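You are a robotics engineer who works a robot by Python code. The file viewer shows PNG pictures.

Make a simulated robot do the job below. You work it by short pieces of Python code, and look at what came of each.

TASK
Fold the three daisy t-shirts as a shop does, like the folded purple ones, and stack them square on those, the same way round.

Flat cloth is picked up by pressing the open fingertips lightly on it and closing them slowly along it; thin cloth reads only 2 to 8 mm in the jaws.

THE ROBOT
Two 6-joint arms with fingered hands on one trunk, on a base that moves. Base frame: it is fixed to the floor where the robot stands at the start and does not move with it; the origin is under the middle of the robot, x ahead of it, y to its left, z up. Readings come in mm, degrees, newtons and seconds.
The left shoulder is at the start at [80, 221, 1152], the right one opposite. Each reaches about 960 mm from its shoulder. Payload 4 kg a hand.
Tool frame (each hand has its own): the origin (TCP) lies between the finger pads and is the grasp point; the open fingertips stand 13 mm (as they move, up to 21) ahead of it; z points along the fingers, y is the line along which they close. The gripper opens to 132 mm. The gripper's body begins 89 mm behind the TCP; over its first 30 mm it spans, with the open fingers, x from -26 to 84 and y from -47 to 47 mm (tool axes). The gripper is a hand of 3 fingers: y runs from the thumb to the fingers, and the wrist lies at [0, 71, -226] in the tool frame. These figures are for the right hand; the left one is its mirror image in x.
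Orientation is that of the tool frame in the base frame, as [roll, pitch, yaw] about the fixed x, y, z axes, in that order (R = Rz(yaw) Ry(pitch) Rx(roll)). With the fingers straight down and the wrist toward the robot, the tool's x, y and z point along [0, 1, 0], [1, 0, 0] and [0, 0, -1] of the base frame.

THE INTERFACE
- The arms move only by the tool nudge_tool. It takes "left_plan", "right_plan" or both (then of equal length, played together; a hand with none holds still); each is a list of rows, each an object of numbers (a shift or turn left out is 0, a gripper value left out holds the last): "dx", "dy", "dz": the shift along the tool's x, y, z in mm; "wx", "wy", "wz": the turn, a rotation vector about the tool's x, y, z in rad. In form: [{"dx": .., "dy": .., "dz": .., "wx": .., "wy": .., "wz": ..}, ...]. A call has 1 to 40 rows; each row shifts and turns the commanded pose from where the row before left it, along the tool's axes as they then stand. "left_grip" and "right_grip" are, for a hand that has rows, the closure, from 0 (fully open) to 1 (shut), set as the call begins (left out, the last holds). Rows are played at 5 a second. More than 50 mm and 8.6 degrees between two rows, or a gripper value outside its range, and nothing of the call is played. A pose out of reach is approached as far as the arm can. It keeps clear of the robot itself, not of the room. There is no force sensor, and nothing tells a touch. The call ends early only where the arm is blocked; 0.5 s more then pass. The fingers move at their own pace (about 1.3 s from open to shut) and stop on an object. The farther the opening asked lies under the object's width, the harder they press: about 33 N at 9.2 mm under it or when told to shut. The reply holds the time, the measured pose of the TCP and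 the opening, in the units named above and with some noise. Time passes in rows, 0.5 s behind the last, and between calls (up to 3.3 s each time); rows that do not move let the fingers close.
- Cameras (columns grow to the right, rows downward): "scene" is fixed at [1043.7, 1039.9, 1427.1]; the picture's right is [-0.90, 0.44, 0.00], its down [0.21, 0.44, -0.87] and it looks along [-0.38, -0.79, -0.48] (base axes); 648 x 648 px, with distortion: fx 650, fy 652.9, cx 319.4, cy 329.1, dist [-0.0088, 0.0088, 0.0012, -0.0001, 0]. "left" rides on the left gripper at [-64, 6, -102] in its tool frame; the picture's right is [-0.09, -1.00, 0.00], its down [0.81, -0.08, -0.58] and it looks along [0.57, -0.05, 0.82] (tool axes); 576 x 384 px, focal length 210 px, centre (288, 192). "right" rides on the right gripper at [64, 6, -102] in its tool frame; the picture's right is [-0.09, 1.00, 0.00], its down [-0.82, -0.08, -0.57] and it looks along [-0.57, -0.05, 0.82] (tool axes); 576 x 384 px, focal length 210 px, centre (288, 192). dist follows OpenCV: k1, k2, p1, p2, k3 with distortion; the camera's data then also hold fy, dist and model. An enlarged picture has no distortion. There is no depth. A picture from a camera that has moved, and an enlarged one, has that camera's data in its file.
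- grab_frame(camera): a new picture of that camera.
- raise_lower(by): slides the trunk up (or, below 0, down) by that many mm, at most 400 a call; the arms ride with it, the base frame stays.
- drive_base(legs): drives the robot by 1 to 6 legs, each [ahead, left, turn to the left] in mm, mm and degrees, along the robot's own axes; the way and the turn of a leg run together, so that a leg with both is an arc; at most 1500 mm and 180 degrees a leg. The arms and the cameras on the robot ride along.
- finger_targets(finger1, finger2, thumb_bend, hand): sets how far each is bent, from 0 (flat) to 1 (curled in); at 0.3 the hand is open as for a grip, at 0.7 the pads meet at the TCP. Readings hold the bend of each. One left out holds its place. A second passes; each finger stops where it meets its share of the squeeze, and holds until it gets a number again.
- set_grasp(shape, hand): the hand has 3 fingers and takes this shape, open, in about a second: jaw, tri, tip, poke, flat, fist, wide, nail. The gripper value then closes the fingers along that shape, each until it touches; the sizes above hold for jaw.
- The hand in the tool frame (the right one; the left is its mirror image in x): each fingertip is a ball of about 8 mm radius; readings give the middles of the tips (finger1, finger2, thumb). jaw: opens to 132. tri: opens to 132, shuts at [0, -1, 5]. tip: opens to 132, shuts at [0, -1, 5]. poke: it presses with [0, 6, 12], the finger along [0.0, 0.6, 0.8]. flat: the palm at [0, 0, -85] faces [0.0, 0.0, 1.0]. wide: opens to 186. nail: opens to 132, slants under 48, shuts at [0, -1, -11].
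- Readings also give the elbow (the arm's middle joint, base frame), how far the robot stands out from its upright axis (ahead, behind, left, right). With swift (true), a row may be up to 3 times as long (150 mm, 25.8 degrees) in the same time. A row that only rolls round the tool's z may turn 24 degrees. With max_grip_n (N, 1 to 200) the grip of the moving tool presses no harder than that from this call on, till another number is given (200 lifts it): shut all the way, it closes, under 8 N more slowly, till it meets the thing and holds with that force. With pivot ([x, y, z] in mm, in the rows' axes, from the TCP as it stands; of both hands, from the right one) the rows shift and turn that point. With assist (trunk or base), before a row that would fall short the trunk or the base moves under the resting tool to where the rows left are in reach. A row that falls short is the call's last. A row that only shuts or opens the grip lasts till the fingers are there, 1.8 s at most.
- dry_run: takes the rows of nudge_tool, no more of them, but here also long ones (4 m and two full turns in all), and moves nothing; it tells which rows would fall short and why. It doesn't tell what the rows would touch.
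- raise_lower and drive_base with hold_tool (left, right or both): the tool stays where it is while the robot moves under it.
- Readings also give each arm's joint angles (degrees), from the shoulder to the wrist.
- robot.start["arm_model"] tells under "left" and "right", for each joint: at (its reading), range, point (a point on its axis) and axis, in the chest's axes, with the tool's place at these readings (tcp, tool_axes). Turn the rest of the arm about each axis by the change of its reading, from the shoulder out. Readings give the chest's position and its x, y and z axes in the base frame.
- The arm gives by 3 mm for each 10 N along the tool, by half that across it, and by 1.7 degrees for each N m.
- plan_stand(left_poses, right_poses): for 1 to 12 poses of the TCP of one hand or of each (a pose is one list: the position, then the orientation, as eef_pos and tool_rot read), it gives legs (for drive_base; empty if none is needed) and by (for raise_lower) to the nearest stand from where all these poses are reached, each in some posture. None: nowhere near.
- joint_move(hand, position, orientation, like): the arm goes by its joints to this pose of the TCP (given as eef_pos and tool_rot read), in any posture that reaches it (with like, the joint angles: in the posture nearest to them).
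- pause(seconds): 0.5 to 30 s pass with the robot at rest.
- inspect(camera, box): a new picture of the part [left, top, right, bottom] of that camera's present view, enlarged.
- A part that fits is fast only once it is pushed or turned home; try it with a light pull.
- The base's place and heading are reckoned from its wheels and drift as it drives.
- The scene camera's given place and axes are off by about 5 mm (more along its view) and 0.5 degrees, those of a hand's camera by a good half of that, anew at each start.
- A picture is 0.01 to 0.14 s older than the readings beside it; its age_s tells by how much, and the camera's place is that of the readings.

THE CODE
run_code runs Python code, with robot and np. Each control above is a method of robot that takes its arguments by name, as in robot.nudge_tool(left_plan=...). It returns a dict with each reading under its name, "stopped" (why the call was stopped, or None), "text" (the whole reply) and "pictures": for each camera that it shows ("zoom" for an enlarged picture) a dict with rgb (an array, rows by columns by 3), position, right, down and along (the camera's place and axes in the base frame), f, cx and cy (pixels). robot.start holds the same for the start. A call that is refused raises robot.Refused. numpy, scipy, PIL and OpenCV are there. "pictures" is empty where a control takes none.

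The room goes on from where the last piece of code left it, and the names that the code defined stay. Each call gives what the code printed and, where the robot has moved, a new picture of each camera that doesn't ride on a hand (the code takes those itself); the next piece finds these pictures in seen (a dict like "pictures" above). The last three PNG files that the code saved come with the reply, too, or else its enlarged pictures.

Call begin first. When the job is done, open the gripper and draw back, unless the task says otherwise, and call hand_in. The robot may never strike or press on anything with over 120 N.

Request:
begin()

```text
The code runs in /workdir/runs/start0.
time: 0.0
left_eef_pos: [532.0, 687.5, 761.6]
left_tool_rot: [159.2, -20.1, 93.6]
left_finger_gap: 131.7
left_shape: jaw
left_bend: [0.3, 0.3, 0.3]
left_fingertips: [[-12.5, 74.1, 4.4], [12.1, 73.7, 5.1], [-0.5, -75.0, 4.7]]
left_joint angles: [41.0, 37.2, 0.0, 77.6, -30.4, -115.3, -47.0]
left_elbow: [271.0, 387.9, 876.6]
right_eef_pos: [247.6, -233.5, 1209.7]
right_tool_rot: [-179.9, 0.1, 90.0]
right_finger_gap: 131.7
right_shape: jaw
right_bend: [0.3, 0.3, 0.3]
right_fingertips: [[12.3, 73.8, 5.0], [-11.6, 74.0, 5.6], [0.0, -74.8, 4.0]]
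right_joint angles: [3.3, 79.9, 0.0, 130.8, 2.3, 109.5, -1.8]
right_elbow: [455.7, -243.6, 1125.1]
trunk travel left (down, up): [-405.0, 435.0]
robot x, y, heading: [2.8, -3.3, -0.2]
stands out: [616.0, 290.0, 706.0, 295.0]
chest position: [3.1, 0.9, 1152.0]
chest axes: [[1.0, 0.0, -0.0029], [0.0, 1.0, -0.001], [0.0029, 0.001, 1.0]]
at 0 s; pictures: scene
```

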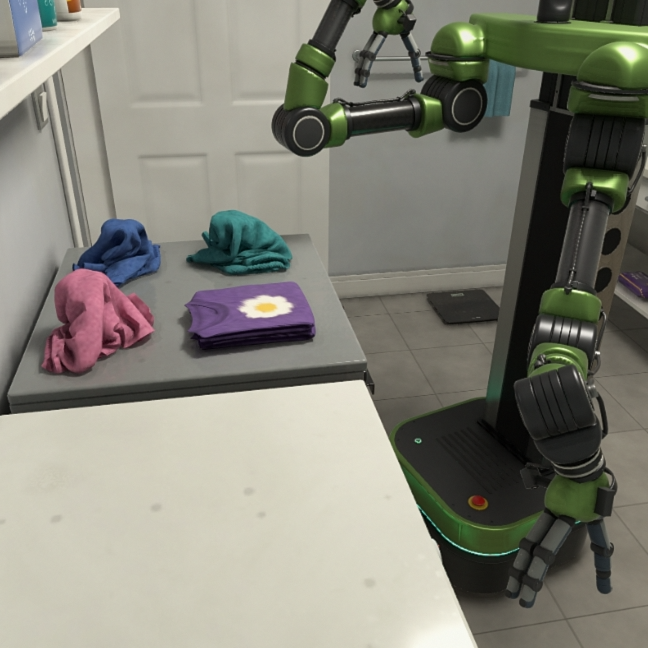

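```python
import numpy as np, cv2, json
from PIL import Image
print(robot.start.keys())
for k,v in robot.start.items():
    if k not in('pictures','text'): print(k, v)
p=robot.start['pictures']['scene']
print({k:v for k,v in p.items() if k!='rgb'})
r=robot.inspect(camera='scene', box=[0,180,380,420])
Image.fromarray(r['pictures']['zoom']['rgb']).save('z.png')
print(r['text'])
for c in ['left','right']:
    r=robot.grab_frame(camera=c)
    Image.fromarray(r['pictures'][c]['rgb']).save(c+'.png')
    print({k:v for k,v in r['pictures'][c].items() if k!='rgb'})
```

```text
dict_keys(['stopped', 'text', 'time', 'left_eef_pos', 'left_tool_rot', 'left_finger_gap', 'left_shape', 'left_bend', 'left_fingertips', 'left_joint angles', 'left_elbow', 'right_eef_pos', 'right_tool_rot', 'right_finger_gap', 'right_shape', 'right_bend', 'right_fingertips', 'right_joint angles', 'right_elbow', 'trunk travel left (down, up)', 'robot x, y, heading', 'stands out', 'chest position', 'chest axes', 'pictures', 'arm_model'])
stopped None
time 0.0
left_eef_pos [532.0, 687.5, 761.6]
left_tool_rot [159.2, -20.1, 93.6]
left_finger_gap 131.7
left_shape jaw
left_bend [0.3, 0.3, 0.3]
left_fingertips [[-12.5, 74.1, 4.4], [12.1, 73.7, 5.1], [-0.5, -75.0, 4.7]]
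left_joint angles [41.0, 37.2, 0.0, 77.6, -30.4, -115.3, -47.0]
left_elbow [271.0, 387.9, 876.6]
right_eef_pos [247.6, -233.5, 1209.7]
right_tool_rot [-179.9, 0.1, 90.0]
right_finger_gap 131.7
right_shape jaw
right_bend [0.3, 0.3, 0.3]
right_fingertips [[12.3, 73.8, 5.0], [-11.6, 74.0, 5.6], [0.0, -74.8, 4.0]]
right_joint angles [3.3, 79.9, 0.0, 130.8, 2.3, 109.5, -1.8]
right_elbow [455.7, -243.6, 1125.1]
trunk travel left (down, up) [-405.0, 435.0]
robot x, y, heading [2.8, -3.3, -0.2]
stands out [616.0, 290.0, 706.0, 295.0]
chest position [3.1, 0.9, 1152.0]
chest axes [[1.0, 0.0, -0.0029], [0.0, 1.0, -0.001], [0.0029, 0.001, 1.0]]
arm_model {'left': {'at': [41.0, 37.22, 0.0, 77.59, -30.35, -115.31, -46.98], 'range': [[-107.0, 107.0], [-66.0, 124.0], [0.0, 0.0], [2.0, 147.0], [-164.0, 164.0], [-115.0, 115.0], [-172.0, 172.0]], 'point': [[76.4, 219.6, 104.2], [76.7, 219.7, 0.6], [128.3, 264.4, -88.8], [271.5, 388.6, -274.4], [358.4, 464.2, -262.6], [517.5, 602.6, -164.4], [493.5, 624.0, -226.6]], 'axis': [[-0.0029, -0.001, 1.0], [0.656, -0.7548, 0.0011], [0.0, 0.0, 0.0], [0.656, -0.7548, 0.0011], [-0.6839, -0.5951, -0.4221], [0.7274, -0.5118, -0.4571], [0.343, -0.3058, 0.8882]], 'slides': [False, False, False, False, False, False, False], 'tcp': [527.8, 685.1, -385.7], 'tool_axes': [[-0.0618, 0.9361, 0.3462], [0.9385, -0.0635, 0.3394], [0.3397, 0.3458, -0.8746]]}, 'right': {'at': [3.32, 79.86, 0.0, 130.82, 2.26, 109.46, -1.79], 'range': [[-107.0, 107.0], [-66.0, 124.0], [0.0, 0.0], [2.0, 147.0], [-164.0, 164.0], [-115.0, 115.0], [-172.0, 172.0]], 'point': [[76.4, -222.1, 103.7], [76.7, -222.0, 0.1], [187.3, -228.4, -19.4], [451.9, -243.7, -27.5], [428.4, -242.5, 85.9], [309.4, -235.8, 285.6], [264.7, -235.7, 231.8]], 'axis': [[0.0029, 0.001, -1.0], [-0.0578, -0.9983, -0.0012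], [0.0, 0.0, 0.0], [-0.0578, -0.9983, -0.0012], [-0.5118, 0.0287, 0.8586], [-0.024, -0.9995, 0.019], [-0.6392, 0.0007, -0.7691]], 'slides': [False, False, False, False, False, False, False], 'tcp': [239.8, -235.6, 59.7], 'tool_axes': [[0.0, 1.0, 0.001], [1.0, 0.0, 0.0047], [0.0047, 0.001, -1.0]]}}
{'position': array([1043.7, 1039.9, 1427.1]), 'right': array([-0.8983,  0.4394,  0.    ]), 'down': array([ 0.2131,  0.4357, -0.8745]), 'along': array([-0.3842, -0.7856, -0.485 ]), 'f': 650.0, 'cx': 319.4, 'cy': 329.1, 'fy': 652.9, 'dist': array([-0.0088,  0.0088,  0.0012, -0.0001,  0.    ]), 'model': 'radial', 'age_s': 0.108}
1.70 times; it has an f, cx and cy of its own
{'position': array([508.9, 592.7, 831.2]), 'right': array([-0.9309, -0.0244, -0.3644]), 'down': array([-0.3125,  0.5696,  0.7602]), 'along': array([ 0.1891,  0.8216, -0.5377]), 'f': 209.6, 'cx': 288.0, 'cy': 192.0, 'age_s': 0.016}
{'position': array([ 254. , -168.2, 1310.7]), 'right': array([ 9.957e-01, -9.270e-02, -6.000e-04]), 'down': array([-0.0754, -0.8141,  0.5759]), 'along': array([-0.0538, -0.5734, -0.8175]), 'f': 209.6, 'cx': 288.0, 'cy': 192.0, 'age_s': 0.029}
at 0 s; pictures: z.png, left.png, right.png
```

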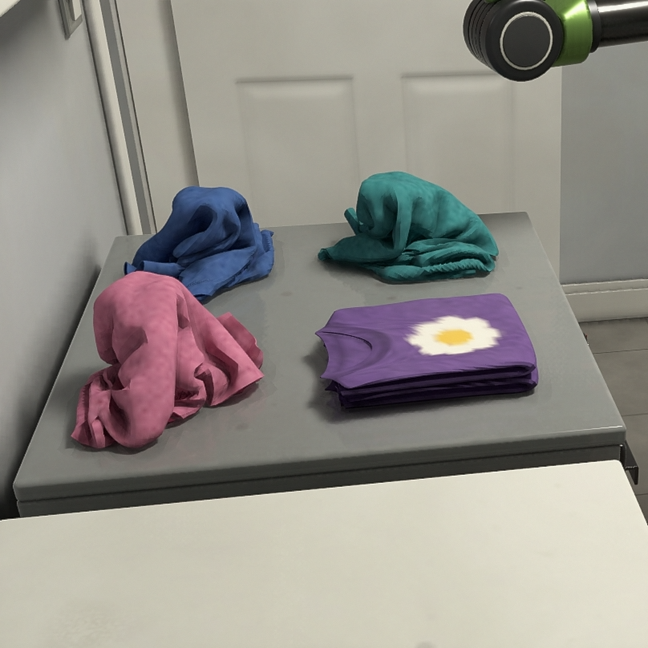

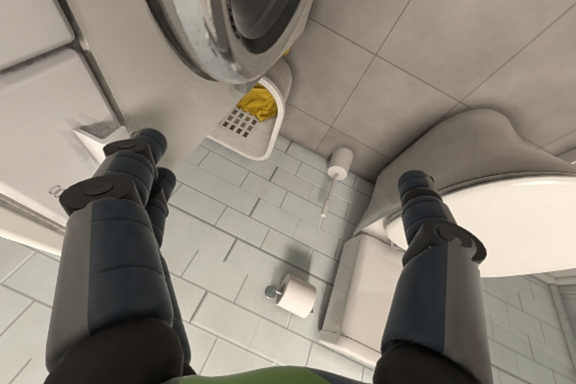

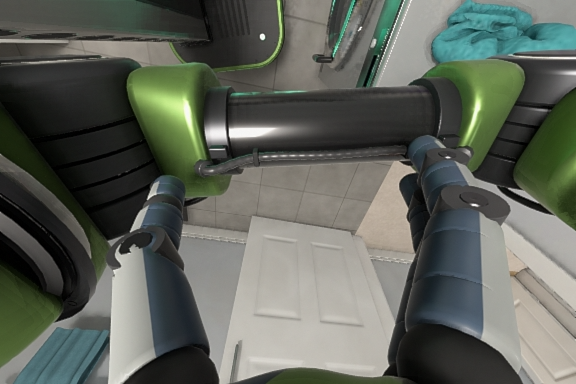

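```python
from scipy.spatial.transform import Rotation as Rot
def cam_ray(p,u,v):
    f=p['f']; fy=p.get('fy',f)
    if 'dist' in p and p['dist'] is not None:
        K=np.array([[f,0,p['cx']],[0,fy,p['cy']],[0,0,1.]])
        xy=cv2.undistortPoints(np.array([[[u,v]]],float),K,np.array(p['dist']))[0,0]
    else:
        xy=np.array([(u-p['cx'])/f,(v-p['cy'])/fy])
    d=np.array(p['right'])*xy[0]+np.array(p['down'])*xy[1]+np.array(p['along'])
    return np.array(p['position'],float),d/np.linalg.norm(d)
def px2z(p,u,v,z):
    o,d=cam_ray(p,u,v); return o+d*(z-o[2])/d[2]
def proj(p,P):
    P=np.atleast_2d(np.array(P,float))-np.array(p['position'])
    x=P@np.array(p['right']); y=P@np.array(p['down']); z=P@np.array(p['along'])
    x=x/z;y=y/z
    if 'dist' in p and p['dist'] is not None:
        k1,k2,p1,p2,k3=p['dist']; r2=x*x+y*y; g=1+k1*r2+k2*r2**2+k3*r2**3
        x,y=x*g+2*p1*x*y+p2*(r2+2*x*x), y*g+p1*(r2+2*y*y)+2*p2*x*y
    return np.stack([p['f']*x+p['cx'],p.get('fy',p['f'])*y+p['cy']],1)
def tri(obs):
    A=np.zeros((3,3));b=np.zeros(3)
    rs=[cam_ray(*o) for o in obs]
    for o,d in rs:
        M=np.eye(3)-np.outer(d,d);A+=M;b+=M@o
    P=np.linalg.solve(A,b)
    return P,[round(float(np.linalg.norm(np.cross(P-o,d))),1) for o,d in rs]
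def save(rgb,name,s=1):
    im=Image.fromarray(np.ascontiguousarray(rgb))
    if s!=1: im=im.resize((int(im.width*s),int(im.height*s)),Image.LANCZOS)
    im.save(name)
S0=robot.start['pictures']['scene']
np.set_printoptions(precision=1,suppress=True)
for z in [850,880,900]:
    print(z)
    for n,(u,v) in dict(gFL=(366,363),gFR=(308,234),gBR=(66,249),gBL=(8,398),wFR=(363,380),wF2=(477,647),wB=(0,415),p1=(295,282),p2=(315,335),p3=(200,345),p4=(196,293)).items():
        print('  ',n,px2z(S0,u,v,z))
r=robot.inspect(camera='scene', box=[175,240,335,400])
Z1=r['pictures']['zoom'];save(Z1['rgb'],'z1.png')
r=robot.inspect(camera='scene', box=[20,240,180,400])
save(r['pictures']['zoom']['rgb'],'z2.png')
r=robot.inspect(camera='scene', box=[60,130,310,380])
save(r['pictures']['zoom']['rgb'],'z3.png')
```

```text
850
   gFL [567.6 244.  850. ]
   gFR [ 398.9 -343.1  850. ]
   gBR [ 952.4 -505.8  850. ]
   gBL [1112.8   89.5  850. ]
   wFR [597.3 286.5 850. ]
   wF2 [727.9 744.1 850. ]
   wB [1126.2  131.3  850. ]
   p1 [ 543.3 -100.3  850. ]
   p2 [603.2 121.2 850. ]
   p3 [799.8  64.4 850. ]
   p4 [ 745.8 -140.7  850. ]
880
   gFL [592.4 285.4 880. ]
   gFR [ 432.4 -271.2  880. ]
   gBR [ 957.1 -425.4  880. ]
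   gBL [1109.2  138.9  880. ]
   wFR [620.5 325.6 880. ]
   wF2 [744.3 759.5 880. ]
   wB [1121.9  178.6  880. ]
   p1 [569.3 -41.  880. ]
   p2 [626.1 169.  880. ]
   p3 [812.5 115.1 880. ]
   p4 [761.3 -79.4 880. ]
900
   gFL [608.9 313.  900. ]
   gFR [ 454.7 -223.3  900. ]
   gBR [ 960.3 -371.9  900. ]
   gBL [1106.8  171.9  900. ]
   wFR [636.  351.8 900. ]
   wF2 [755.2 769.7 900. ]
   wB [1119.  210.  900.]
   p1 [586.6  -1.5 900. ]
   p2 [641.4 200.8 900. ]
   p3 [820.9 148.9 900. ]
   p4 [771.6 -38.4 900. ]
at 0 s; pictures: z1.png, z2.png, z3.png
```

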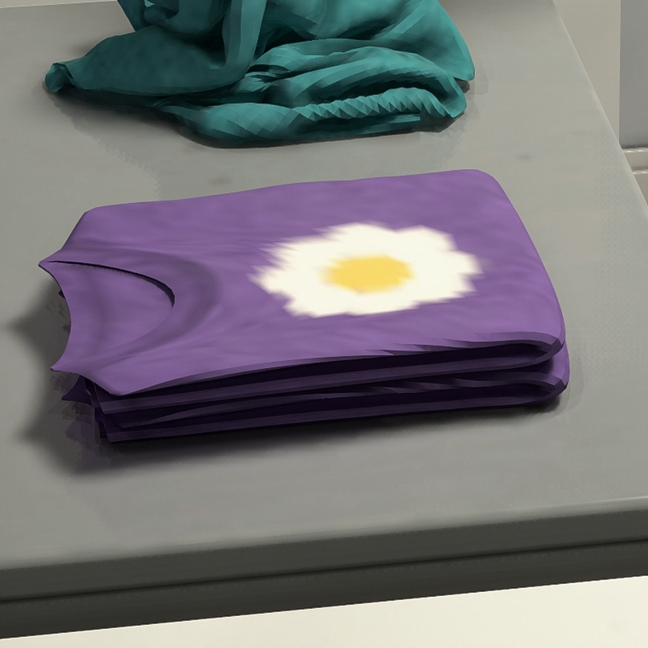

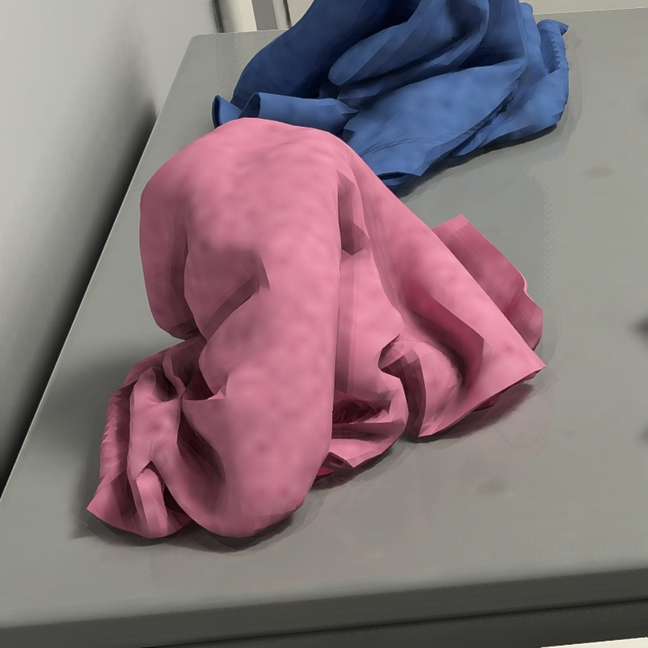

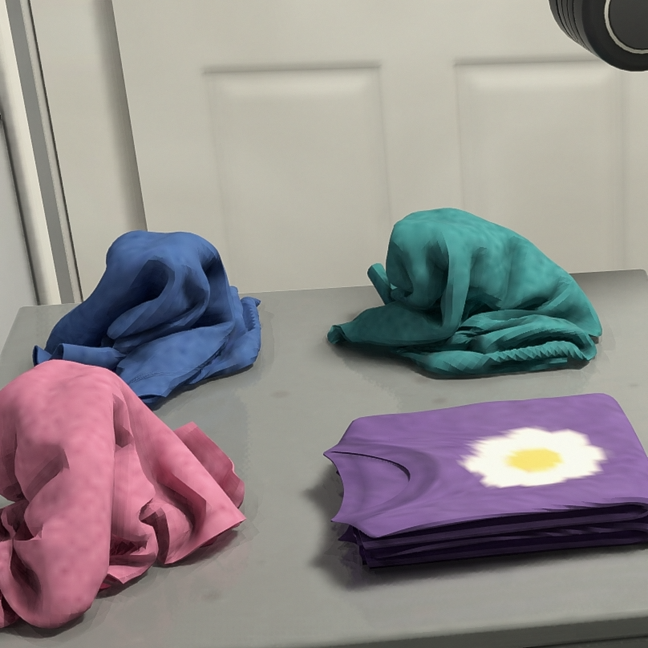

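```python
import time,datetime
ST={}
def upd(r):
    for k,v in r.items():
        if k not in('pictures','text','arm_model'): ST[k]=v
    return r
upd(robot.start)
def pose(h):
    return np.array(ST[h+'_eef_pos'],float),Rot.from_euler('xyz',ST[h+'_tool_rot'],degrees=True).as_matrix()
def show():
    for h in('left','right'):
        print(h,ST[h+'_eef_pos'],ST[h+'_tool_rot'],'gap',ST[h+'_finger_gap'],'q',ST[h+'_joint angles'],'elb',ST[h+'_elbow'])
    print('t',ST['time'],'base',ST['robot x, y, heading'],'chest',ST['chest position'],'stopped',ST['stopped'])
r=upd(robot.raise_lower(by=330))
print(r['text'])
for c in ['left','right']:
    r=robot.grab_frame(camera=c)
    save(r['pictures'][c]['rgb'],c+'.png',1.5)
print(r.keys())
```

```text
time: 4.6
left_eef_pos: [532.2, 688.7, 1090.4]
left_tool_rot: [159.3, -20.1, 93.6]
left_finger_gap: 131.7
left_shape: jaw
left_bend: [0.3, 0.3, 0.3]
left_fingertips: [[-12.5, 74.1, 4.4], [12.1, 73.7, 5.1], [-0.5, -75.0, 4.7]]
left_joint angles: [41.1, 37.3, 0.0, 77.7, -30.4, -115.5, -47.2]
left_elbow: [275.1, 390.3, 1205.8]
right_eef_pos: [247.1, -232.8, 1540.6]
right_tool_rot: [-179.9, 0.1, 90.0]
right_finger_gap: 131.7
right_shape: jaw
right_bend: [0.3, 0.3, 0.3]
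right_fingertips: [[12.3, 73.8, 5.0], [-11.6, 74.0, 5.6], [0.0, -74.8, 4.0]]
right_joint angles: [3.3, 80.1, 0.0, 130.7, 2.3, 109.3, -1.7]
right_elbow: [456.0, -243.5, 1451.2]
trunk travel left (down, up): [-735.0, 105.0]
robot x, y, heading: [2.8, -3.3, -0.2]
stands out: [616.0, 290.0, 706.0, 295.0]
chest position: [4.6, 0.5, 1478.8]
chest axes: [[1.0, 0.0, -0.0029], [0.0, 1.0, -0.001], [0.0029, 0.001, 1.0]]
dict_keys(['stopped', 'text', 'taken', 'pictures'])
at 5 s; pictures: scene, left.png, right.png
```

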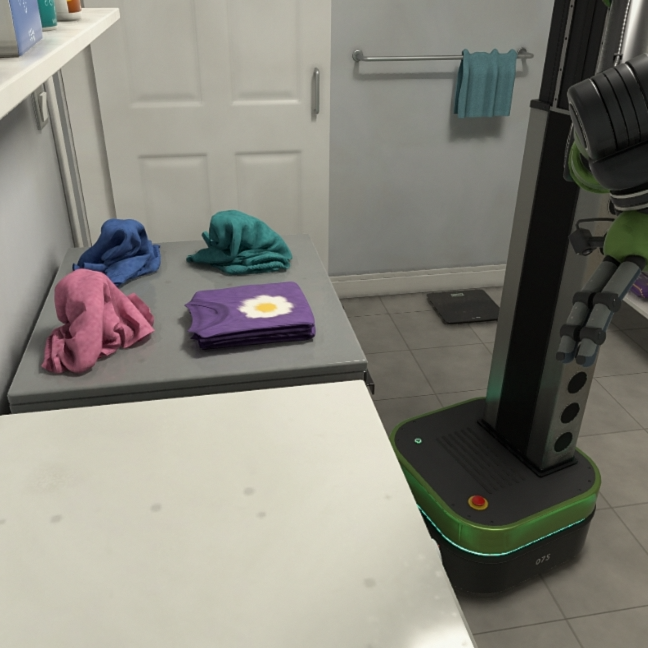

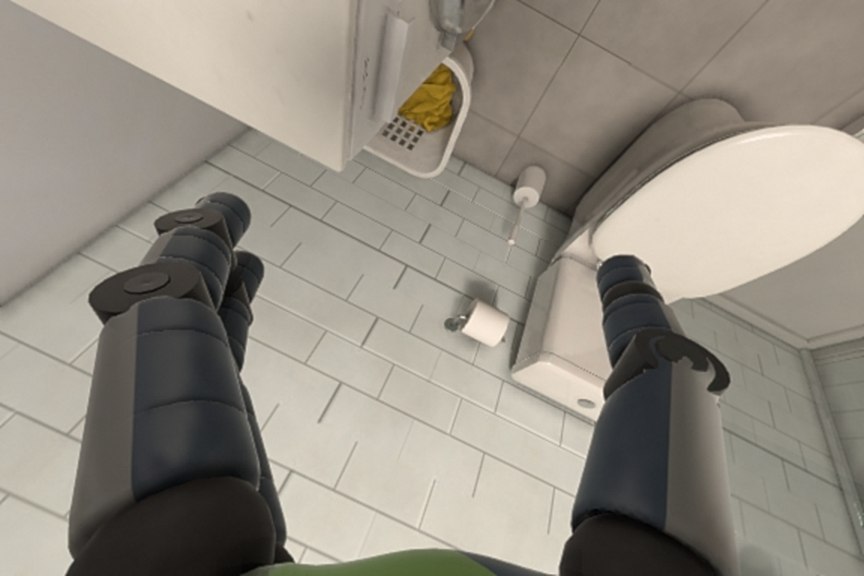

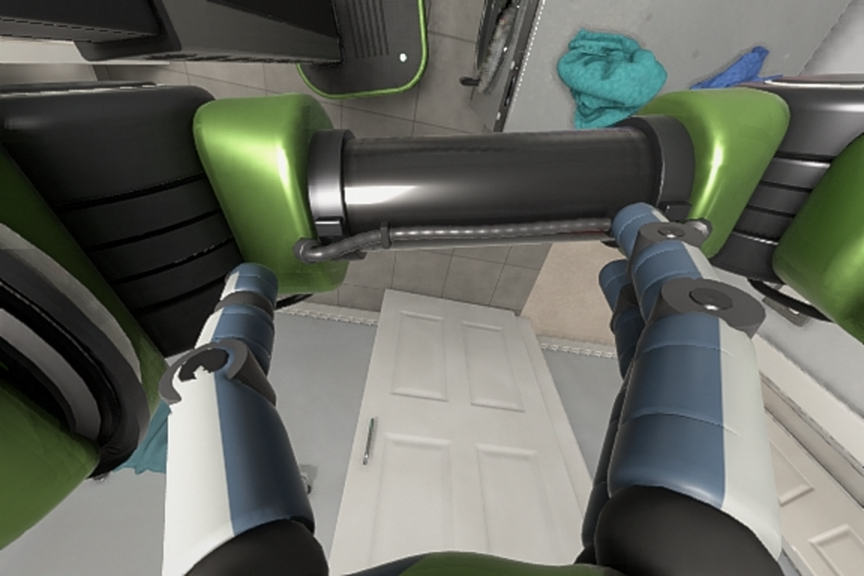

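```python
from scipy.optimize import least_squares
AM=robot.start['arm_model']
JI=[0,1,3,4,5,6]
def _rot(ax,a):
    x,y,z=ax;c=np.cos(a);s=np.sin(a);C=1-c
    return np.array([[c+x*x*C,x*y*C-z*s,x*z*C+y*s],[y*x*C+z*s,c+y*y*C,y*z*C-x*s],[z*x*C-y*s,z*y*C+x*s,c+z*z*C]])
MD={}
for h in AM:
    m=AM[h]; ax=np.array(m['axis'],float)
    for i in JI: ax[i]/=np.linalg.norm(ax[i])
    U,_,Vt=np.linalg.svd(np.array(m['tool_axes']).T)
    MD[h]=dict(at=np.array(m['at']),pt=np.array(m['point'],float),ax=ax,tcp=np.array(m['tcp']),R=U@Vt,rng=np.array(m['range']))
def chest():
    return np.array(ST['chest position'],float),np.array(ST['chest axes'],float).T
def fk(h,q,ch=None,full=False):
    m=MD[h];R=np.eye(3);t=np.zeros(3);pts=[];axs=[]
    cp,cR=ch if ch is not None else chest()
    for i in JI:
        pts.append(cp+cR@(R@m['pt'][i]+t));axs.append(cR@R@m['ax'][i])
        Ri=_rot(m['ax'][i],np.radians(q[i]-m['at'][i]))
        t=t+R@(m['pt'][i]-Ri@m['pt'][i]);R=R@Ri
    P=cp+cR@(R@m['tcp']+t);Rt=cR@R@m['R']
    return (P,Rt,np.array(pts),np.array(axs)) if full else (P,Rt)
def ik(h,P,R,q0,ch=None,lim=True,it=40):
    q=np.array(q0,float);m=MD[h]
    for k in range(it):
        p,r,pts,axs=fk(h,q,ch,True)
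        e=np.r_[(P-p)/300,Rot.from_matrix(R@r.T).as_rotvec()]
        if np.linalg.norm(e)<2e-4: break
        J=np.r_[np.cross(axs,p-pts).T/300,axs.T]
        dq=np.linalg.solve(J.T@J+1e-4*np.eye(6),J.T@e)
        n=np.abs(dq).max()
        if n>0.4: dq*=0.4/n
        q[JI]+=np.degrees(dq)
        if lim: q=np.clip(q,m['rng'][:,0],m['rng'][:,1])
    return q,np.linalg.norm(e)
def margin(h,q):
    r=MD[h]['rng'];return min(min(q[i]-r[i,0],r[i,1]-q[i]) for i in JI)
def ik_all(h,P,R,ch=None):
    out=[]
    for j5 in(-120,-40,40,120):
        for j6 in(-60,60):
            for j7 in(-100,0,100):
                q,e=ik(h,P,R,[0,30,0,60,j5,j6,j7],ch)
                if e<2e-3 and not any(np.abs(q-o).max()<3 for o in out): out.append(q)
    return sorted(out,key=lambda q:-margin(h,q))
for h in('left','right'):
    P,R=fk(h,ST[h+'_joint angles']);print(P,pose(h)[0],np.degrees(Rot.from_matrix(R@pose(h)[1].T).magnitude()))
def Rdown(yaw):
    # tool y (thumb->fingers) points at heading yaw (deg); z down
    a=np.radians(yaw);y=np.array([np.cos(a),np.sin(a),0]);z=np.array([0,0,-1.]);return np.stack([np.cross(y,z),y,z],1)
t=time.time()
for cz in(1250,1480):
  ch=(np.array([0,0,cz]),np.eye(3))
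  for P in([450,150,870],[700,150,870]):
    print(cz,P)
    for yaw in range(-180,180,30):
        print('  ',yaw,[np.round(q[JI]).astype(int).tolist() for q in ik_all('left',np.array(P,float),Rdown(yaw),ch)])
print(time.time()-t)
```

```text
[ 530.4  685.8 1092.2] [ 532.2  688.7 1090.4] 0.2598745393858543
[ 243.9 -235.2 1539.4] [ 247.1 -232.8 1540.6] 0.16390311808581495
1250 [450, 150, 870]
   -180 [[-13, 1, 135, -8, -97, -171]]
   -150 [[-19, 4, 132, -30, -104, -147], [-19, 4, 132, 150, 104, 33]]
   -120 []
   -90 []
   -60 []
   -30 []
   0 []
   30 []
   60 []
   90 []
   120 [[-1, 5, 130, 35, -108, 141], [-1, 5, 130, -145, 108, -39]]
   150 [[-6, 1, 134, 15, -98, 164]]
1250 [700, 150, 870]
   -180 []
   -150 [[-11, 36, 82, -25, -86, -145], [-11, 36, 82, 155, 86, 35]]
   -120 [[-13, 41, 73, -38, -98, -118], [-13, 41, 73, 142, 98, 62]]
   -90 [[-13, 47, 61, 138, 112, 88], [-13, 47, 61, -42, -112, -92]]
   -60 []
   -30 []
   0 []
   30 []
   60 []
   90 [[0, 44, 66, 42, -106, 104], [0, 44, 66, -138, 106, -76]]
   120 [[-1, 38, 77, 34, -92, 129], [-1, 38, 77, -146, 92, -51]]
   150 [[-4, 35, 84, 17, -82, 157], [-4, 35, 84, -163, 82, -23]]
1480 [450, 150, 870]
   -180 [[-13, -11, 106, -10, -56, -164]]
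   -150 [[-19, -8, 103, -31, -69, -127], [-19, -8, 103, 149, 69, 53]]
   -120 [[-21, -3, 98, -39, -88, -100], [-21, -3, 98, 141, 88, 80]]
   -90 [[-21, 2, 92, -39, -107, -77], [-21, 2, 92, 141, 107, 103]]
   -60 []
   -30 []
   0 []
   30 []
   60 [[-1, 4, 90, 37, -111, 70], [-1, 4, 90, -143, 111, -110]]
   90 [[0, -1, 96, 40, -94, 93], [0, -1, 96, -140, 94, -87]]
   120 [[-2, -7, 102, 35, -74, 118], [-2, -7, 102, -145, 74, -62]]
   150 [[-6, -10, 105, 18, -58, 152], [-6, -10, 105, -162, 58, -28]]
1480 [700, 150, 870]
   -180 [[-7, 30, 52, -7, -43, -169]]
   -150 [[-11, 34, 46, -32, -52, -126], [-11, 34, 46, 148, 52, 54]]
   -120 [[-13, 44, 27, -43, -65, -91], [-13, 44, 27, 137, 65, 89]]
   -90 []
   -60 []
   -30 []
   0 []
   30 []
   60 []
   90 []
   120 [[-1, 39, 38, 40, -60, 106], [-1, 39, 38, -140, 60, -74]]
   150 [[-4, 32, 50, 23, -47, 143], [-4, 32, 50, -157, 47, -37]]
12.87524938583374
at 5 s; pictures: none, as the robot has not moved
```

```python
from scipy.spatial.transform import Slerp
CAM={'left':dict(p=np.array([-64,6,-102.]),R=np.array([[-0.09,-1,0],[0.81,-0.08,-0.58],[0.57,-0.05,0.82]]).T),
     'right':dict(p=np.array([64,6,-102.]),R=np.array([[-0.09,1,0],[-0.82,-0.08,-0.57],[-0.57,-0.05,0.82]]).T)}
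for h in CAM:
    p=robot.grab_frame(camera=h)['pictures'][h]
    P,R=pose(h)
    Rc=R.T@np.stack([p['right'],p['down'],p['along']],1);U,_,Vt=np.linalg.svd(Rc)
    CAM[h]=dict(p=R.T@(p['position']-P),R=U@Vt);print(CAM[h]['p'],np.round(CAM[h]['R'].T,3).tolist())
def campose(h,C,along,right_heading):
    z=np.array(along,float);z/=np.linalg.norm(z);a=np.radians(right_heading)
    x=np.array([np.cos(a),np.sin(a),0]);x-=z*(x@z);x/=np.linalg.norm(x)
    Rc=np.stack([x,np.cross(z,x),z],1);R=Rc@CAM[h]['R'].T
    return np.array(C,float)-R@CAM[h]['p'],R
def eul(R): return Rot.from_matrix(R).as_euler('xyz',degrees=True).tolist()
for hd in range(-180,180,30):
    P,R=campose('left',[680,480,1400],[0.2,0.1,-1],hd)
    print(hd,P,np.round(eul(R)),[np.round(q[JI]).astype(int).tolist() for q in ik_all('left',P,R)])
for hd in range(-180,180,30):
    P,R=campose('right',[600,-100,1400],[0.2,0.,-1],hd)
    print(hd,P,np.round(eul(R)),[np.round(q[JI]).astype(int).tolist() for q in ik_all('right',P,R)])
```

```text
[ -64.7    6.9 -101.5] [[-0.091, -0.996, 0.002], [0.815, -0.076, -0.575], [0.573, -0.051, 0.818]]
[  64.     5.8 -101.9] [[-0.094, 0.996, 0.002], [-0.814, -0.076, -0.576], [-0.574, -0.055, 0.817]]
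-180 [ 702.3  486.7 1281.7] [165.  27.  77.] []
-150 [ 705.   486.8 1282.3] [161.  33. 105.] []
-120 [ 707.3  488.2 1282.9] [162.  40. 135.] []
-90 [ 708.5  490.5 1283.3] [167.  45. 168.] [[35, 45, 88, 56, -111, 64], [35, 45, 88, -124, 111, -116]]
-60 [ 708.4  493.2 1283.6] [ 175.   48. -157.] [[30, 38, 100, 40, -94, 87], [30, 38, 100, -140, 94, -93]]
-30 [ 707.   495.5 1283.5] [-176.   46. -122.] [[22, 36, 103, 15, -81, 113]]
0 [ 704.7  496.8 1283.2] [-170.   41.  -88.] [[15, 40, 96, -14, -77, 142]]
30 [ 702.   496.7 1282.7] [-168.   35.  -58.] [[11, 49, 80, 142, 82, -8]]
60 [ 699.7  495.3 1282.1] [-171.   28.  -29.] [[12, 62, 56, 129, 93, 21], [12, 62, 56, -51, -93, -159]]
90 [ 698.5  493.  1281.6] [-176.   24.   -2.] []
120 [ 698.6  490.3 1281.3] [177.  22.  24.] []
150 [ 700.   488.1 1281.4] [170.  23.  50.] []
-180 [ 623.2 -106.2 1281.9] [-170.  -36.  -91.] [[-29, 38, 105, 134, 97, -12], [-29, 38, 105, -46, -97, 168]]
-150 [ 626.4 -105.5 1282.5] [-172.  -41.  -60.] [[-26, 30, 119, -23, -91, 144], [-26, 30, 119, 157, 91, -36]]
-120 [ 628.7 -103.4 1283. ] [-178.  -45.  -27.] [[-18, 25, 127, 6, -93, 120]]
-90 [ 629.7 -100.4 1283.2] [174. -46.   8.] [[-7, 26, 126, -144, 103, -81], [-7, 26, 126, 36, -103, 99]]
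-60 [ 629.1  -97.3 1283.1] [167. -44.  42.] []
-30 [ 627.   -94.8 1282.7] [163. -39.  74.] []
0 [ 624.   -93.8 1282.1] [163. -33. 104.] []
30 [ 620.8  -94.5 1281.4] [166. -28. 132.] []
60 [ 618.5  -96.6 1281. ] [171. -24. 159.] []
90 [ 617.5  -99.6 1280.8] [ 178.  -24. -174.] []
120 [ 618.1 -102.7 1280.9] [-177.  -26. -148.] []
150 [ 620.2 -105.2 1281.3] [-172.  -30. -120.] [[-27, 47, 88, 121, 109, 10], [-27, 47, 88, -59, -109, -170]]
at 5 s; pictures: none, as the robot has not moved
```

```python
def jmove(h,P,R,like=None):
    kw=dict(hand=h,position=[float(x) for x in P],orientation=eul(R))
    if like is not None: kw['like']=[float(x) for x in like]
    r=upd(robot.joint_move(**kw)); CMD[h]=(np.array(P,float),R)
    if r['stopped']: print('STOPPED',r['stopped'])
    return r
CMD={}
def snap(c,name=None,s=1.5):
    p=robot.grab_frame(camera=c)['pictures'][c]
    if name: save(p['rgb'],name,s)
    return p
t=time.time()
P,R=campose('left',[680,480,1400],[0.2,0.1,-1],-60)
r=jmove('left',P,R,[30,38,0,100,40,-94,87]);print(r['text'][:300])
P,R=campose('right',[600,-100,1400],[0.2,0.,-1],-120)
r=jmove('right',P,R,[-18,25,0,127,6,-93,120])
show()
L1=snap('left','left.png',2);R1=snap('right','right.png',2)
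print(time.time()-t)
```

```text
time: 8.3
left_eef_pos: [709.0, 494.3, 1281.5]
left_tool_rot: [175.6, 47.4, -156.8]
left_finger_gap: 131.7
left_shape: jaw
left_bend: [0.3, 0.3, 0.3]
left_fingertips: [[-12.5, 74.1, 4.4], [12.1, 73.7, 5.1], [-0.5, -75.0, 4.7]]
left_joint angles: [29.6, 38.0, 0.0, 100.7, 40.5, -93.6, 87.2]
left_elbow
Traceback (most recent call last):
  File "code6", line 17, in <module>
    r=jmove('right',P,R,[-18,25,0,127,6,-93,120])
  File "code6", line 5, in jmove
    r=upd(robot.joint_move(**kw)); CMD[h]=(np.array(P,float),R)
          ~~~~~~~~~~~~~~~~^^^^^^
Refused: it found no way there; nothing moved
at 8 s; pictures: scene
```

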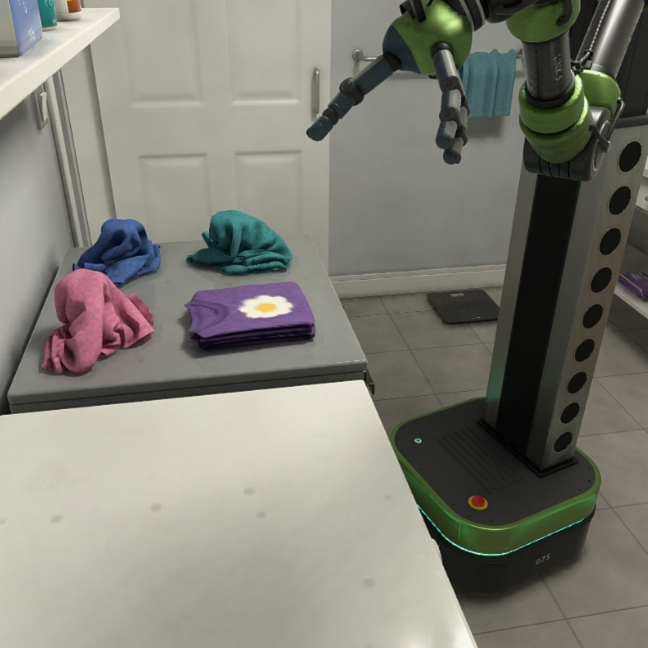

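```python
show()
L1=snap('left','left.png',2)
TH=np.radians(-16)
def toW(P):
    P=np.array(P,float);c,s=np.cos(TH),np.sin(TH);return np.stack([c*P[...,0]+s*P[...,1],-s*P[...,0]+c*P[...,1],P[...,2]],-1)
for yaw in(-90,-120,-150):
    print(yaw,[np.round(q[JI]).astype(int).tolist() for q in ik_all('right',np.array([550,-150,900.]),Rdown(yaw))])
path=[ST['right_joint angles'],[3,50,0,110,2,70,20],[0,15,0,115,2,20,50],[-5,10,0,115,2,-30,80],[-18,25,0,127,6,-93,120]]
for a,b in zip(path[:-1],path[1:]):
    for s in(0,.5,1):
        q=np.array(a)*(1-s)+np.array(b)*s;P,R,pts,_=fk('right',q,None,True);print(P,toW(P),pts[4],pts[2])
```

```text
left [709.0, 494.3, 1281.5] [175.6, 47.4, -156.8] gap 131.7 q [29.6, 38.0, 0.0, 100.7, 40.5, -93.6, 87.2] elb [305.0, 349.1, 1207.9]
right [246.9, -233.1, 1540.9] [-179.9, 0.1, 90.0] gap 131.7 q [3.3, 80.2, 0.0, 130.7, 2.3, 109.2, -1.7] elb [457.6, -240.2, 1454.5]
t 8.3 base [2.8, -3.3, -0.2] chest [4.9, 0.0, 1478.8] stopped None
-90 [[0, 14, 83, -140, 95, -86], [0, 14, 83, 40, -95, 94]]
-120 [[-1, 8, 91, 34, -77, 120], [-1, 8, 91, -146, 77, -60]]
-150 [[-5, 4, 95, 18, -63, 152], [-5, 4, 95, -162, 63, -28]]
[ 243.7 -235.7 1539.7] [ 299.2 -159.4 1539.7] [ 314.2 -235.5 1765.3] [ 456.9 -243.6 1452.3]
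[ 232.7 -253.  1590.9] [ 293.5 -179.1 1590.9] [ 442.5 -241.9 1699.3] [ 437.1 -241.5 1355.3]
[ 322.6 -273.9 1649.7] [ 385.6 -174.4 1649.7] [ 545.2 -246.3 1575.2] [ 392.7 -238.2 1266.8]
[ 322.6 -273.9 1649.7] [ 385.6 -174.4 1649.7] [ 545.2 -246.3 1575.2] [ 392.7 -238.2 1266.8]
[ 431.1 -290.5 1642.1] [ 494.5 -160.4 1642.1] [ 542.2 -234.  1441.2] [ 314.9 -228.  1182.9]
[ 561.9 -296.  1533.3] [ 621.7 -129.7 1533.3] [ 501.6 -221.9 1317.1] [ 215.2 -221.9 1126.5]
[ 561.9 -296.  1533.3] [ 621.7 -129.7 1533.3] [ 501.6 -221.9 1317.1] [ 215.2 -221.9 1126.5]
[ 662.5 -279.6 1446.2] [ 713.9  -86.1 1446.2] [ 493.8 -203.9 1299. ] [ 199.6 -216.7 1121. ]
[ 708.9 -253.4 1313.2] [ 751.2  -48.2 1313.2] [ 484.4 -186.6 1281.1] [ 183.6 -212.9 1116.2]
[ 708.9 -253.4 1313.2] [ 751.2  -48.2 1313.2] [ 484.4 -186.6 1281.1] [ 183.6 -212.9 1116.2]
[ 701.5 -172.6 1295.2] [ 721.9   27.5 1295.2] [ 477.4 -141.4 1363.6] [ 227.5 -192.2 1132.6]
[ 628.2 -102.7 1284.4] [ 632.2   74.4 1284.4] [ 449.6 -102.4 1439.1] [ 264.9 -162.3 1155. ]
at 8 s; pictures: left.png
```

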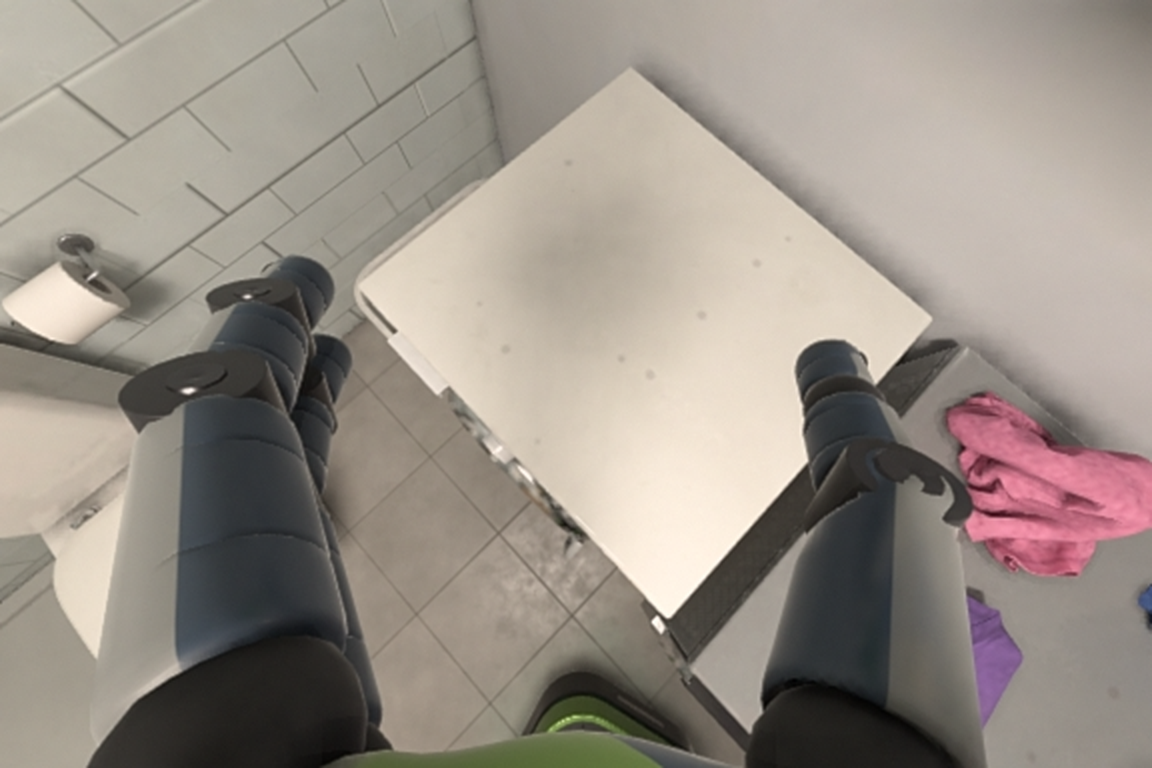

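```python
pairs=[((248,491),(650,374)),((262,514),(621,358)),((156,507),(702,315)),((56,519),(757,263)),((370,582),(506,349)),((387,497),(538,441)),((363,380),(670,620)),((366,363),(691,667)),((8,398),(966,347))]
for a,b in pairs:
    P,e=tri([(S0,*a),(L1,b[0]/2-.25,b[1]/2-.25)]);print(P,toW(P),e)
for b in[(632,67),(932,318),(670,620),(358,285)]:
    P=px2z(L1,b[0]/2,b[1]/2,850);print(P,toW(P))
for q in path[1:]:
    P,R=fk('right',np.array(q,float))
    try:
        jmove('right',P,R,q);print(ST['right_joint angles'])
    except robot.Refused as e: print(q,e);break
show()
R1=snap('right','right.png',2)
```

```text
[853.8 453.9 858.9] [695.6 671.6 858.9] [2.1, 2.1]
[853.1 498.1 859.7] [682.8 714.  859.7] [1.6, 1.6]
[963.7 430.8 858.8] [807.6 679.7 858.8] [1.8, 1.8]
[1074.8  397.3  857.8] [923.6 678.2 857.8] [1.8, 1.8]
[786.4 638.1 858.5] [580.1 830.1 858.5] [0.8, 0.8]
[703.3 537.5 858.2] [528.  710.5 858.2] [1.7, 1.7]
[600.4 294.5 855.5] [496.  448.6 855.5] [1.5, 1.5]
[568.3 249.3 852.9] [477.6 396.3 852.9] [2.2, 2.2]
[1112.1   89.2  848.4] [1044.4  392.3  848.4] [1.5, 1.5]
[1292.7  715.8  850. ] [1045.3 1044.3  850. ]
[1125.9  146.6  850. ] [1041.8  451.2  850. ]
[598.2 292.7 850. ] [494.3 446.2 850. ]
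[763.  868.3 850. ] [ 494.1 1045.   850. ]
[3, 50, 0, 110, 2, 70, 20] it found no way there; nothing moved
left [709.0, 494.3, 1281.5] [175.6, 47.4, -156.8] gap 131.7 q [29.6, 38.0, 0.0, 100.7, 40.5, -93.6, 87.2] elb [305.0, 349.1, 1207.9]
right [246.9, -233.1, 1540.9] [-179.9, 0.1, 90.0] gap 131.7 q [3.3, 80.2, 0.0, 130.7, 2.3, 109.2, -1.7] elb [457.6, -240.2, 1454.5]
t 8.3 base [2.8, -3.3, -0.2] chest [4.9, 0.0, 1478.8] stopped None
at 8 s; pictures: scene, right.png
```

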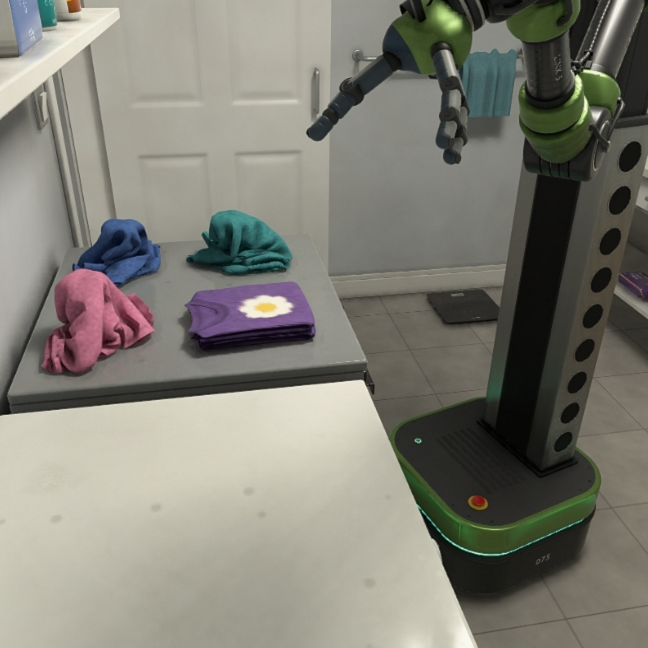

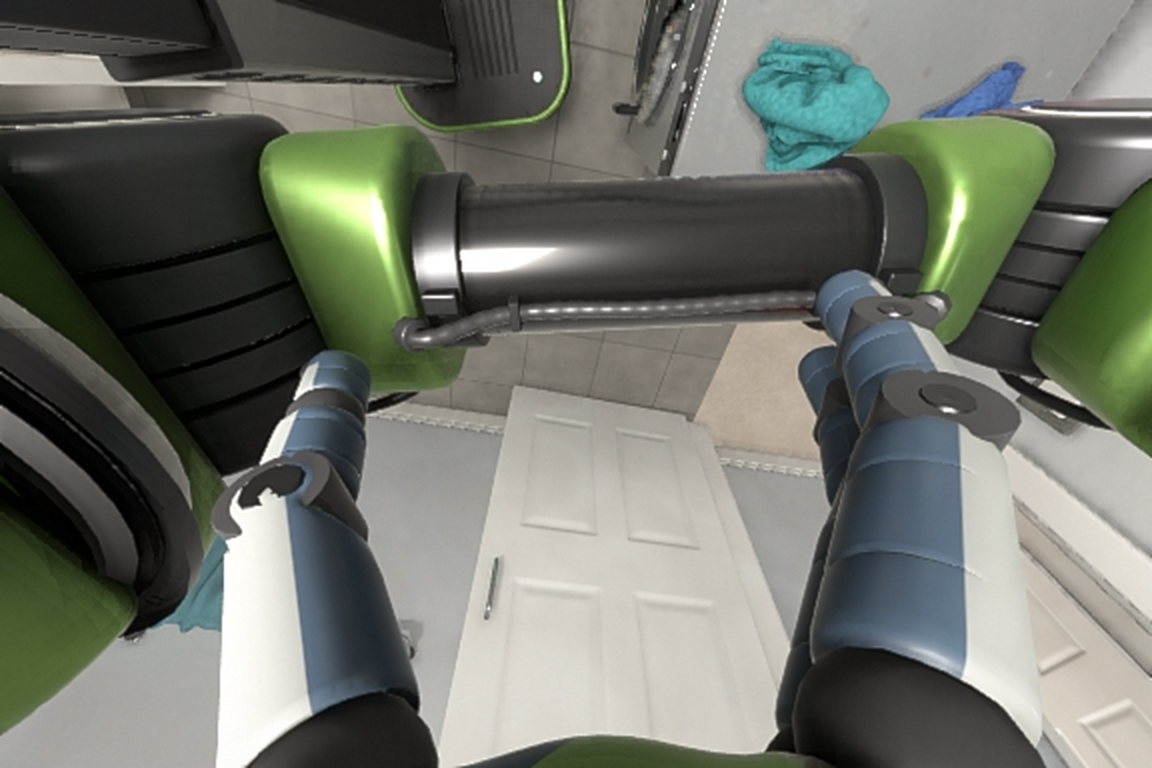

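```python
def rows_from(P0,R0,seq):
    rows=[]
    for P,R in seq:
        d=R0.T@(P-P0);w=Rot.from_matrix(R0.T@R).as_rotvec()
        rows.append(dict(dx=float(d[0]),dy=float(d[1]),dz=float(d[2]),wx=float(w[0]),wy=float(w[1]),wz=float(w[2])))
        P0,R0=P,R
    return rows
def jseq(h,qs,step=5):
    seq=[]
    P0,R0=pose(h);Pm,Rm=fk(h,np.array(qs[0],float));off=P0-Pm
    for a,b in zip(qs[:-1],qs[1:]):
        a=np.array(a,float);b=np.array(b,float)
        n=1
        while True:
            s=[fk(h,a+(b-a)*k/n) for k in range(n+1)]
            if all(np.linalg.norm(x[0]-y[0])<42 and np.degrees(Rot.from_matrix(x[1].T@y[1]).magnitude())<7.5 for x,y in zip(s[:-1],s[1:])):break
            n+=1
        seq+=[(p+off,r) for p,r in s[1:]]
    return seq
q0=ST['right_joint angles']
for qs in ([q0,[3,50,0,110,2,70,20]],[q0,[3,80,0,110,2,70,0]],[q0,[3,80,0,110,2,70,0],[3,50,0,110,2,30,30]],[q0,[3,80,0,120,50,90,0]]):
    seq=jseq('right',qs)
    r=robot.dry_run(right_plan=rows_from(*pose('right'),seq));print(len(seq),seq[-1][0],r['text'])
```

```text
13 [ 325.8 -271.3 1650.9] right hand would fall short: row 1, 2, 3, 4, 5, 6, 7, 8, 9, 10 (row 1: the arm would meet the robot's body; short by 5.0 mm and 4.0 degrees; another posture of the arm reaches the last pose; with assist the robot looks for a place from which the rows are in reach)
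right fingertips at the last pose, as now bent (base frame): [[319.0, -281.0, 1577.0], [324.0, -304.0, 1583.0], [318.0, -255.0, 1724.0]]
9 [ 207.6 -234.1 1744.1] right hand would fall short: row 1, 2, 3, 4, 5, 6, 7, 8, 9 (row 1: the arm would meet the robot's body; short by 16.0 mm and 5.0 degrees; another posture of the arm reaches the last pose; with assist the robot looks for a place from which the rows are in reach)
right fingertips at the last pose, as now bent (base frame): [[239.0, -225.0, 1678.0], [238.0, -249.0, 1678.0], [165.0, -235.0, 1807.0]]
20 [ 432.2 -289.3 1777.1] right hand would fall short: row 1, 2, 3, 4, 5, 6, 7, 8, 9, 10, 11, 12, 13, 14, 15, 16, 17, 18, 19, 20 (row 1: the arm would meet the robot's body; short by 16.0 mm and 5.0 degrees; another posture of the arm reaches the last pose; with assist the robot looks for a place from which the rows are in reach)
right fingertips at the last pose, as now bent (base frame): [[381.0, -309.0, 1724.0], [392.0, -330.0, 1726.0], [469.0, -265.0, 1837.0]]
8 [ 269.6 -396.5 1653.2] every row is in reach
right fingertips at the last pose, as now bent (base frame): [[308.0, -359.0, 1603.0], [325.0, -375.0, 1610.0], [216.0, -435.0, 1693.0]]
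at 8 s; pictures: scene
```

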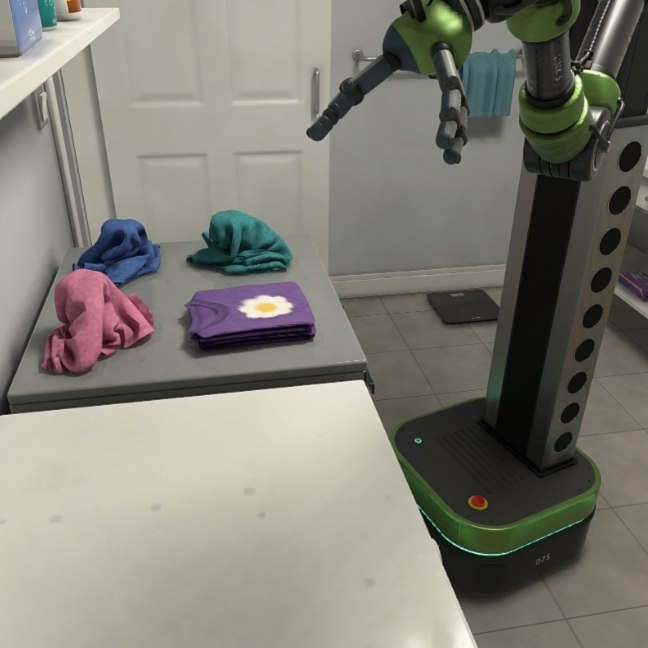

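```python
qs=[q0,[3,80,0,120,50,90,0],[3,55,0,110,50,50,20],[0,20,0,115,35,20,40]]
seq=jseq('right',qs);print(len(seq))
rows=rows_from(*pose('right'),seq)
r=robot.dry_run(right_plan=rows);print(r['text'])
if 'every row' in r['text']:
    r=upd(robot.nudge_tool(right_plan=rows));print(r['text'][:200]);show();print(seq[-1][0],eul(seq[-1][1]))
    for q in [[-5,10,0,115,15,-30,75],[-18,25,0,127,6,-93,120]]:
        P,R=fk('right',np.array(q,float))
        try:
            jmove('right',P,R,q);print(ST['right_joint angles'])
        except robot.Refused as e: print(q,e);break
show()
R1=snap('right','right.png',2)
```

```text
25
every row is in reach
right fingertips at the last pose, as now bent (base frame): [[536.0, -393.0, 1508.0], [556.0, -400.0, 1496.0], [629.0, -307.0, 1587.0]]
time: 14.6
left_eef_pos: [708.4, 492.8, 1282.3]
left_tool_rot: [175.6, 47.4, -156.8]
left_finger_gap: 131.7
left_shape: jaw
left_bend: [0.3, 0.3, 0.3]
left_fingertips: [[-12.5, 74.1, 4.4], [12.1, 73.7
left [708.4, 492.8, 1282.3] [175.6, 47.4, -156.8] gap 131.7 q [29.6, 38.1, 0.0, 100.9, 40.4, -93.7, 87.4] elb [308.0, 351.2, 1210.4]
right [585.9, -349.9, 1541.3] [-42.3, -30.1, 161.0] gap 131.7 q [0.0, 20.1, 0.0, 115.1, 35.2, 20.3, 39.9] elb [245.4, -218.5, 1143.0]
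t 14.6 base [2.8, -3.3, -0.2] chest [4.7, 0.0, 1478.8] stopped None
[ 588.2 -347.4 1541.1] [-41.93831078314738, -30.357564550369904, 161.00531791475734]
[-4.6, 9.5, 0.0, 115.6, 15.9, -30.0, 74.2]
[-17.8, 24.6, 0.0, 127.9, 6.3, -93.5, 119.7]
left [708.6, 493.0, 1282.1] [175.6, 47.4, -156.8] gap 131.7 q [29.6, 38.1, 0.0, 100.9, 40.4, -93.7, 87.4] elb [308.0, 351.2, 1210.4]
right [628.0, -102.6, 1285.1] [-177.8, -45.9, -26.5] gap 131.7 q [-17.8, 24.6, 0.0, 127.9, 6.3, -93.5, 119.7] elb [260.9, -164.7, 1155.1]
t 18.7 base [2.8, -3.3, -0.2] chest [4.7, 0.5, 1478.8] stopped None
at 19 s; pictures: scene, right.png
```

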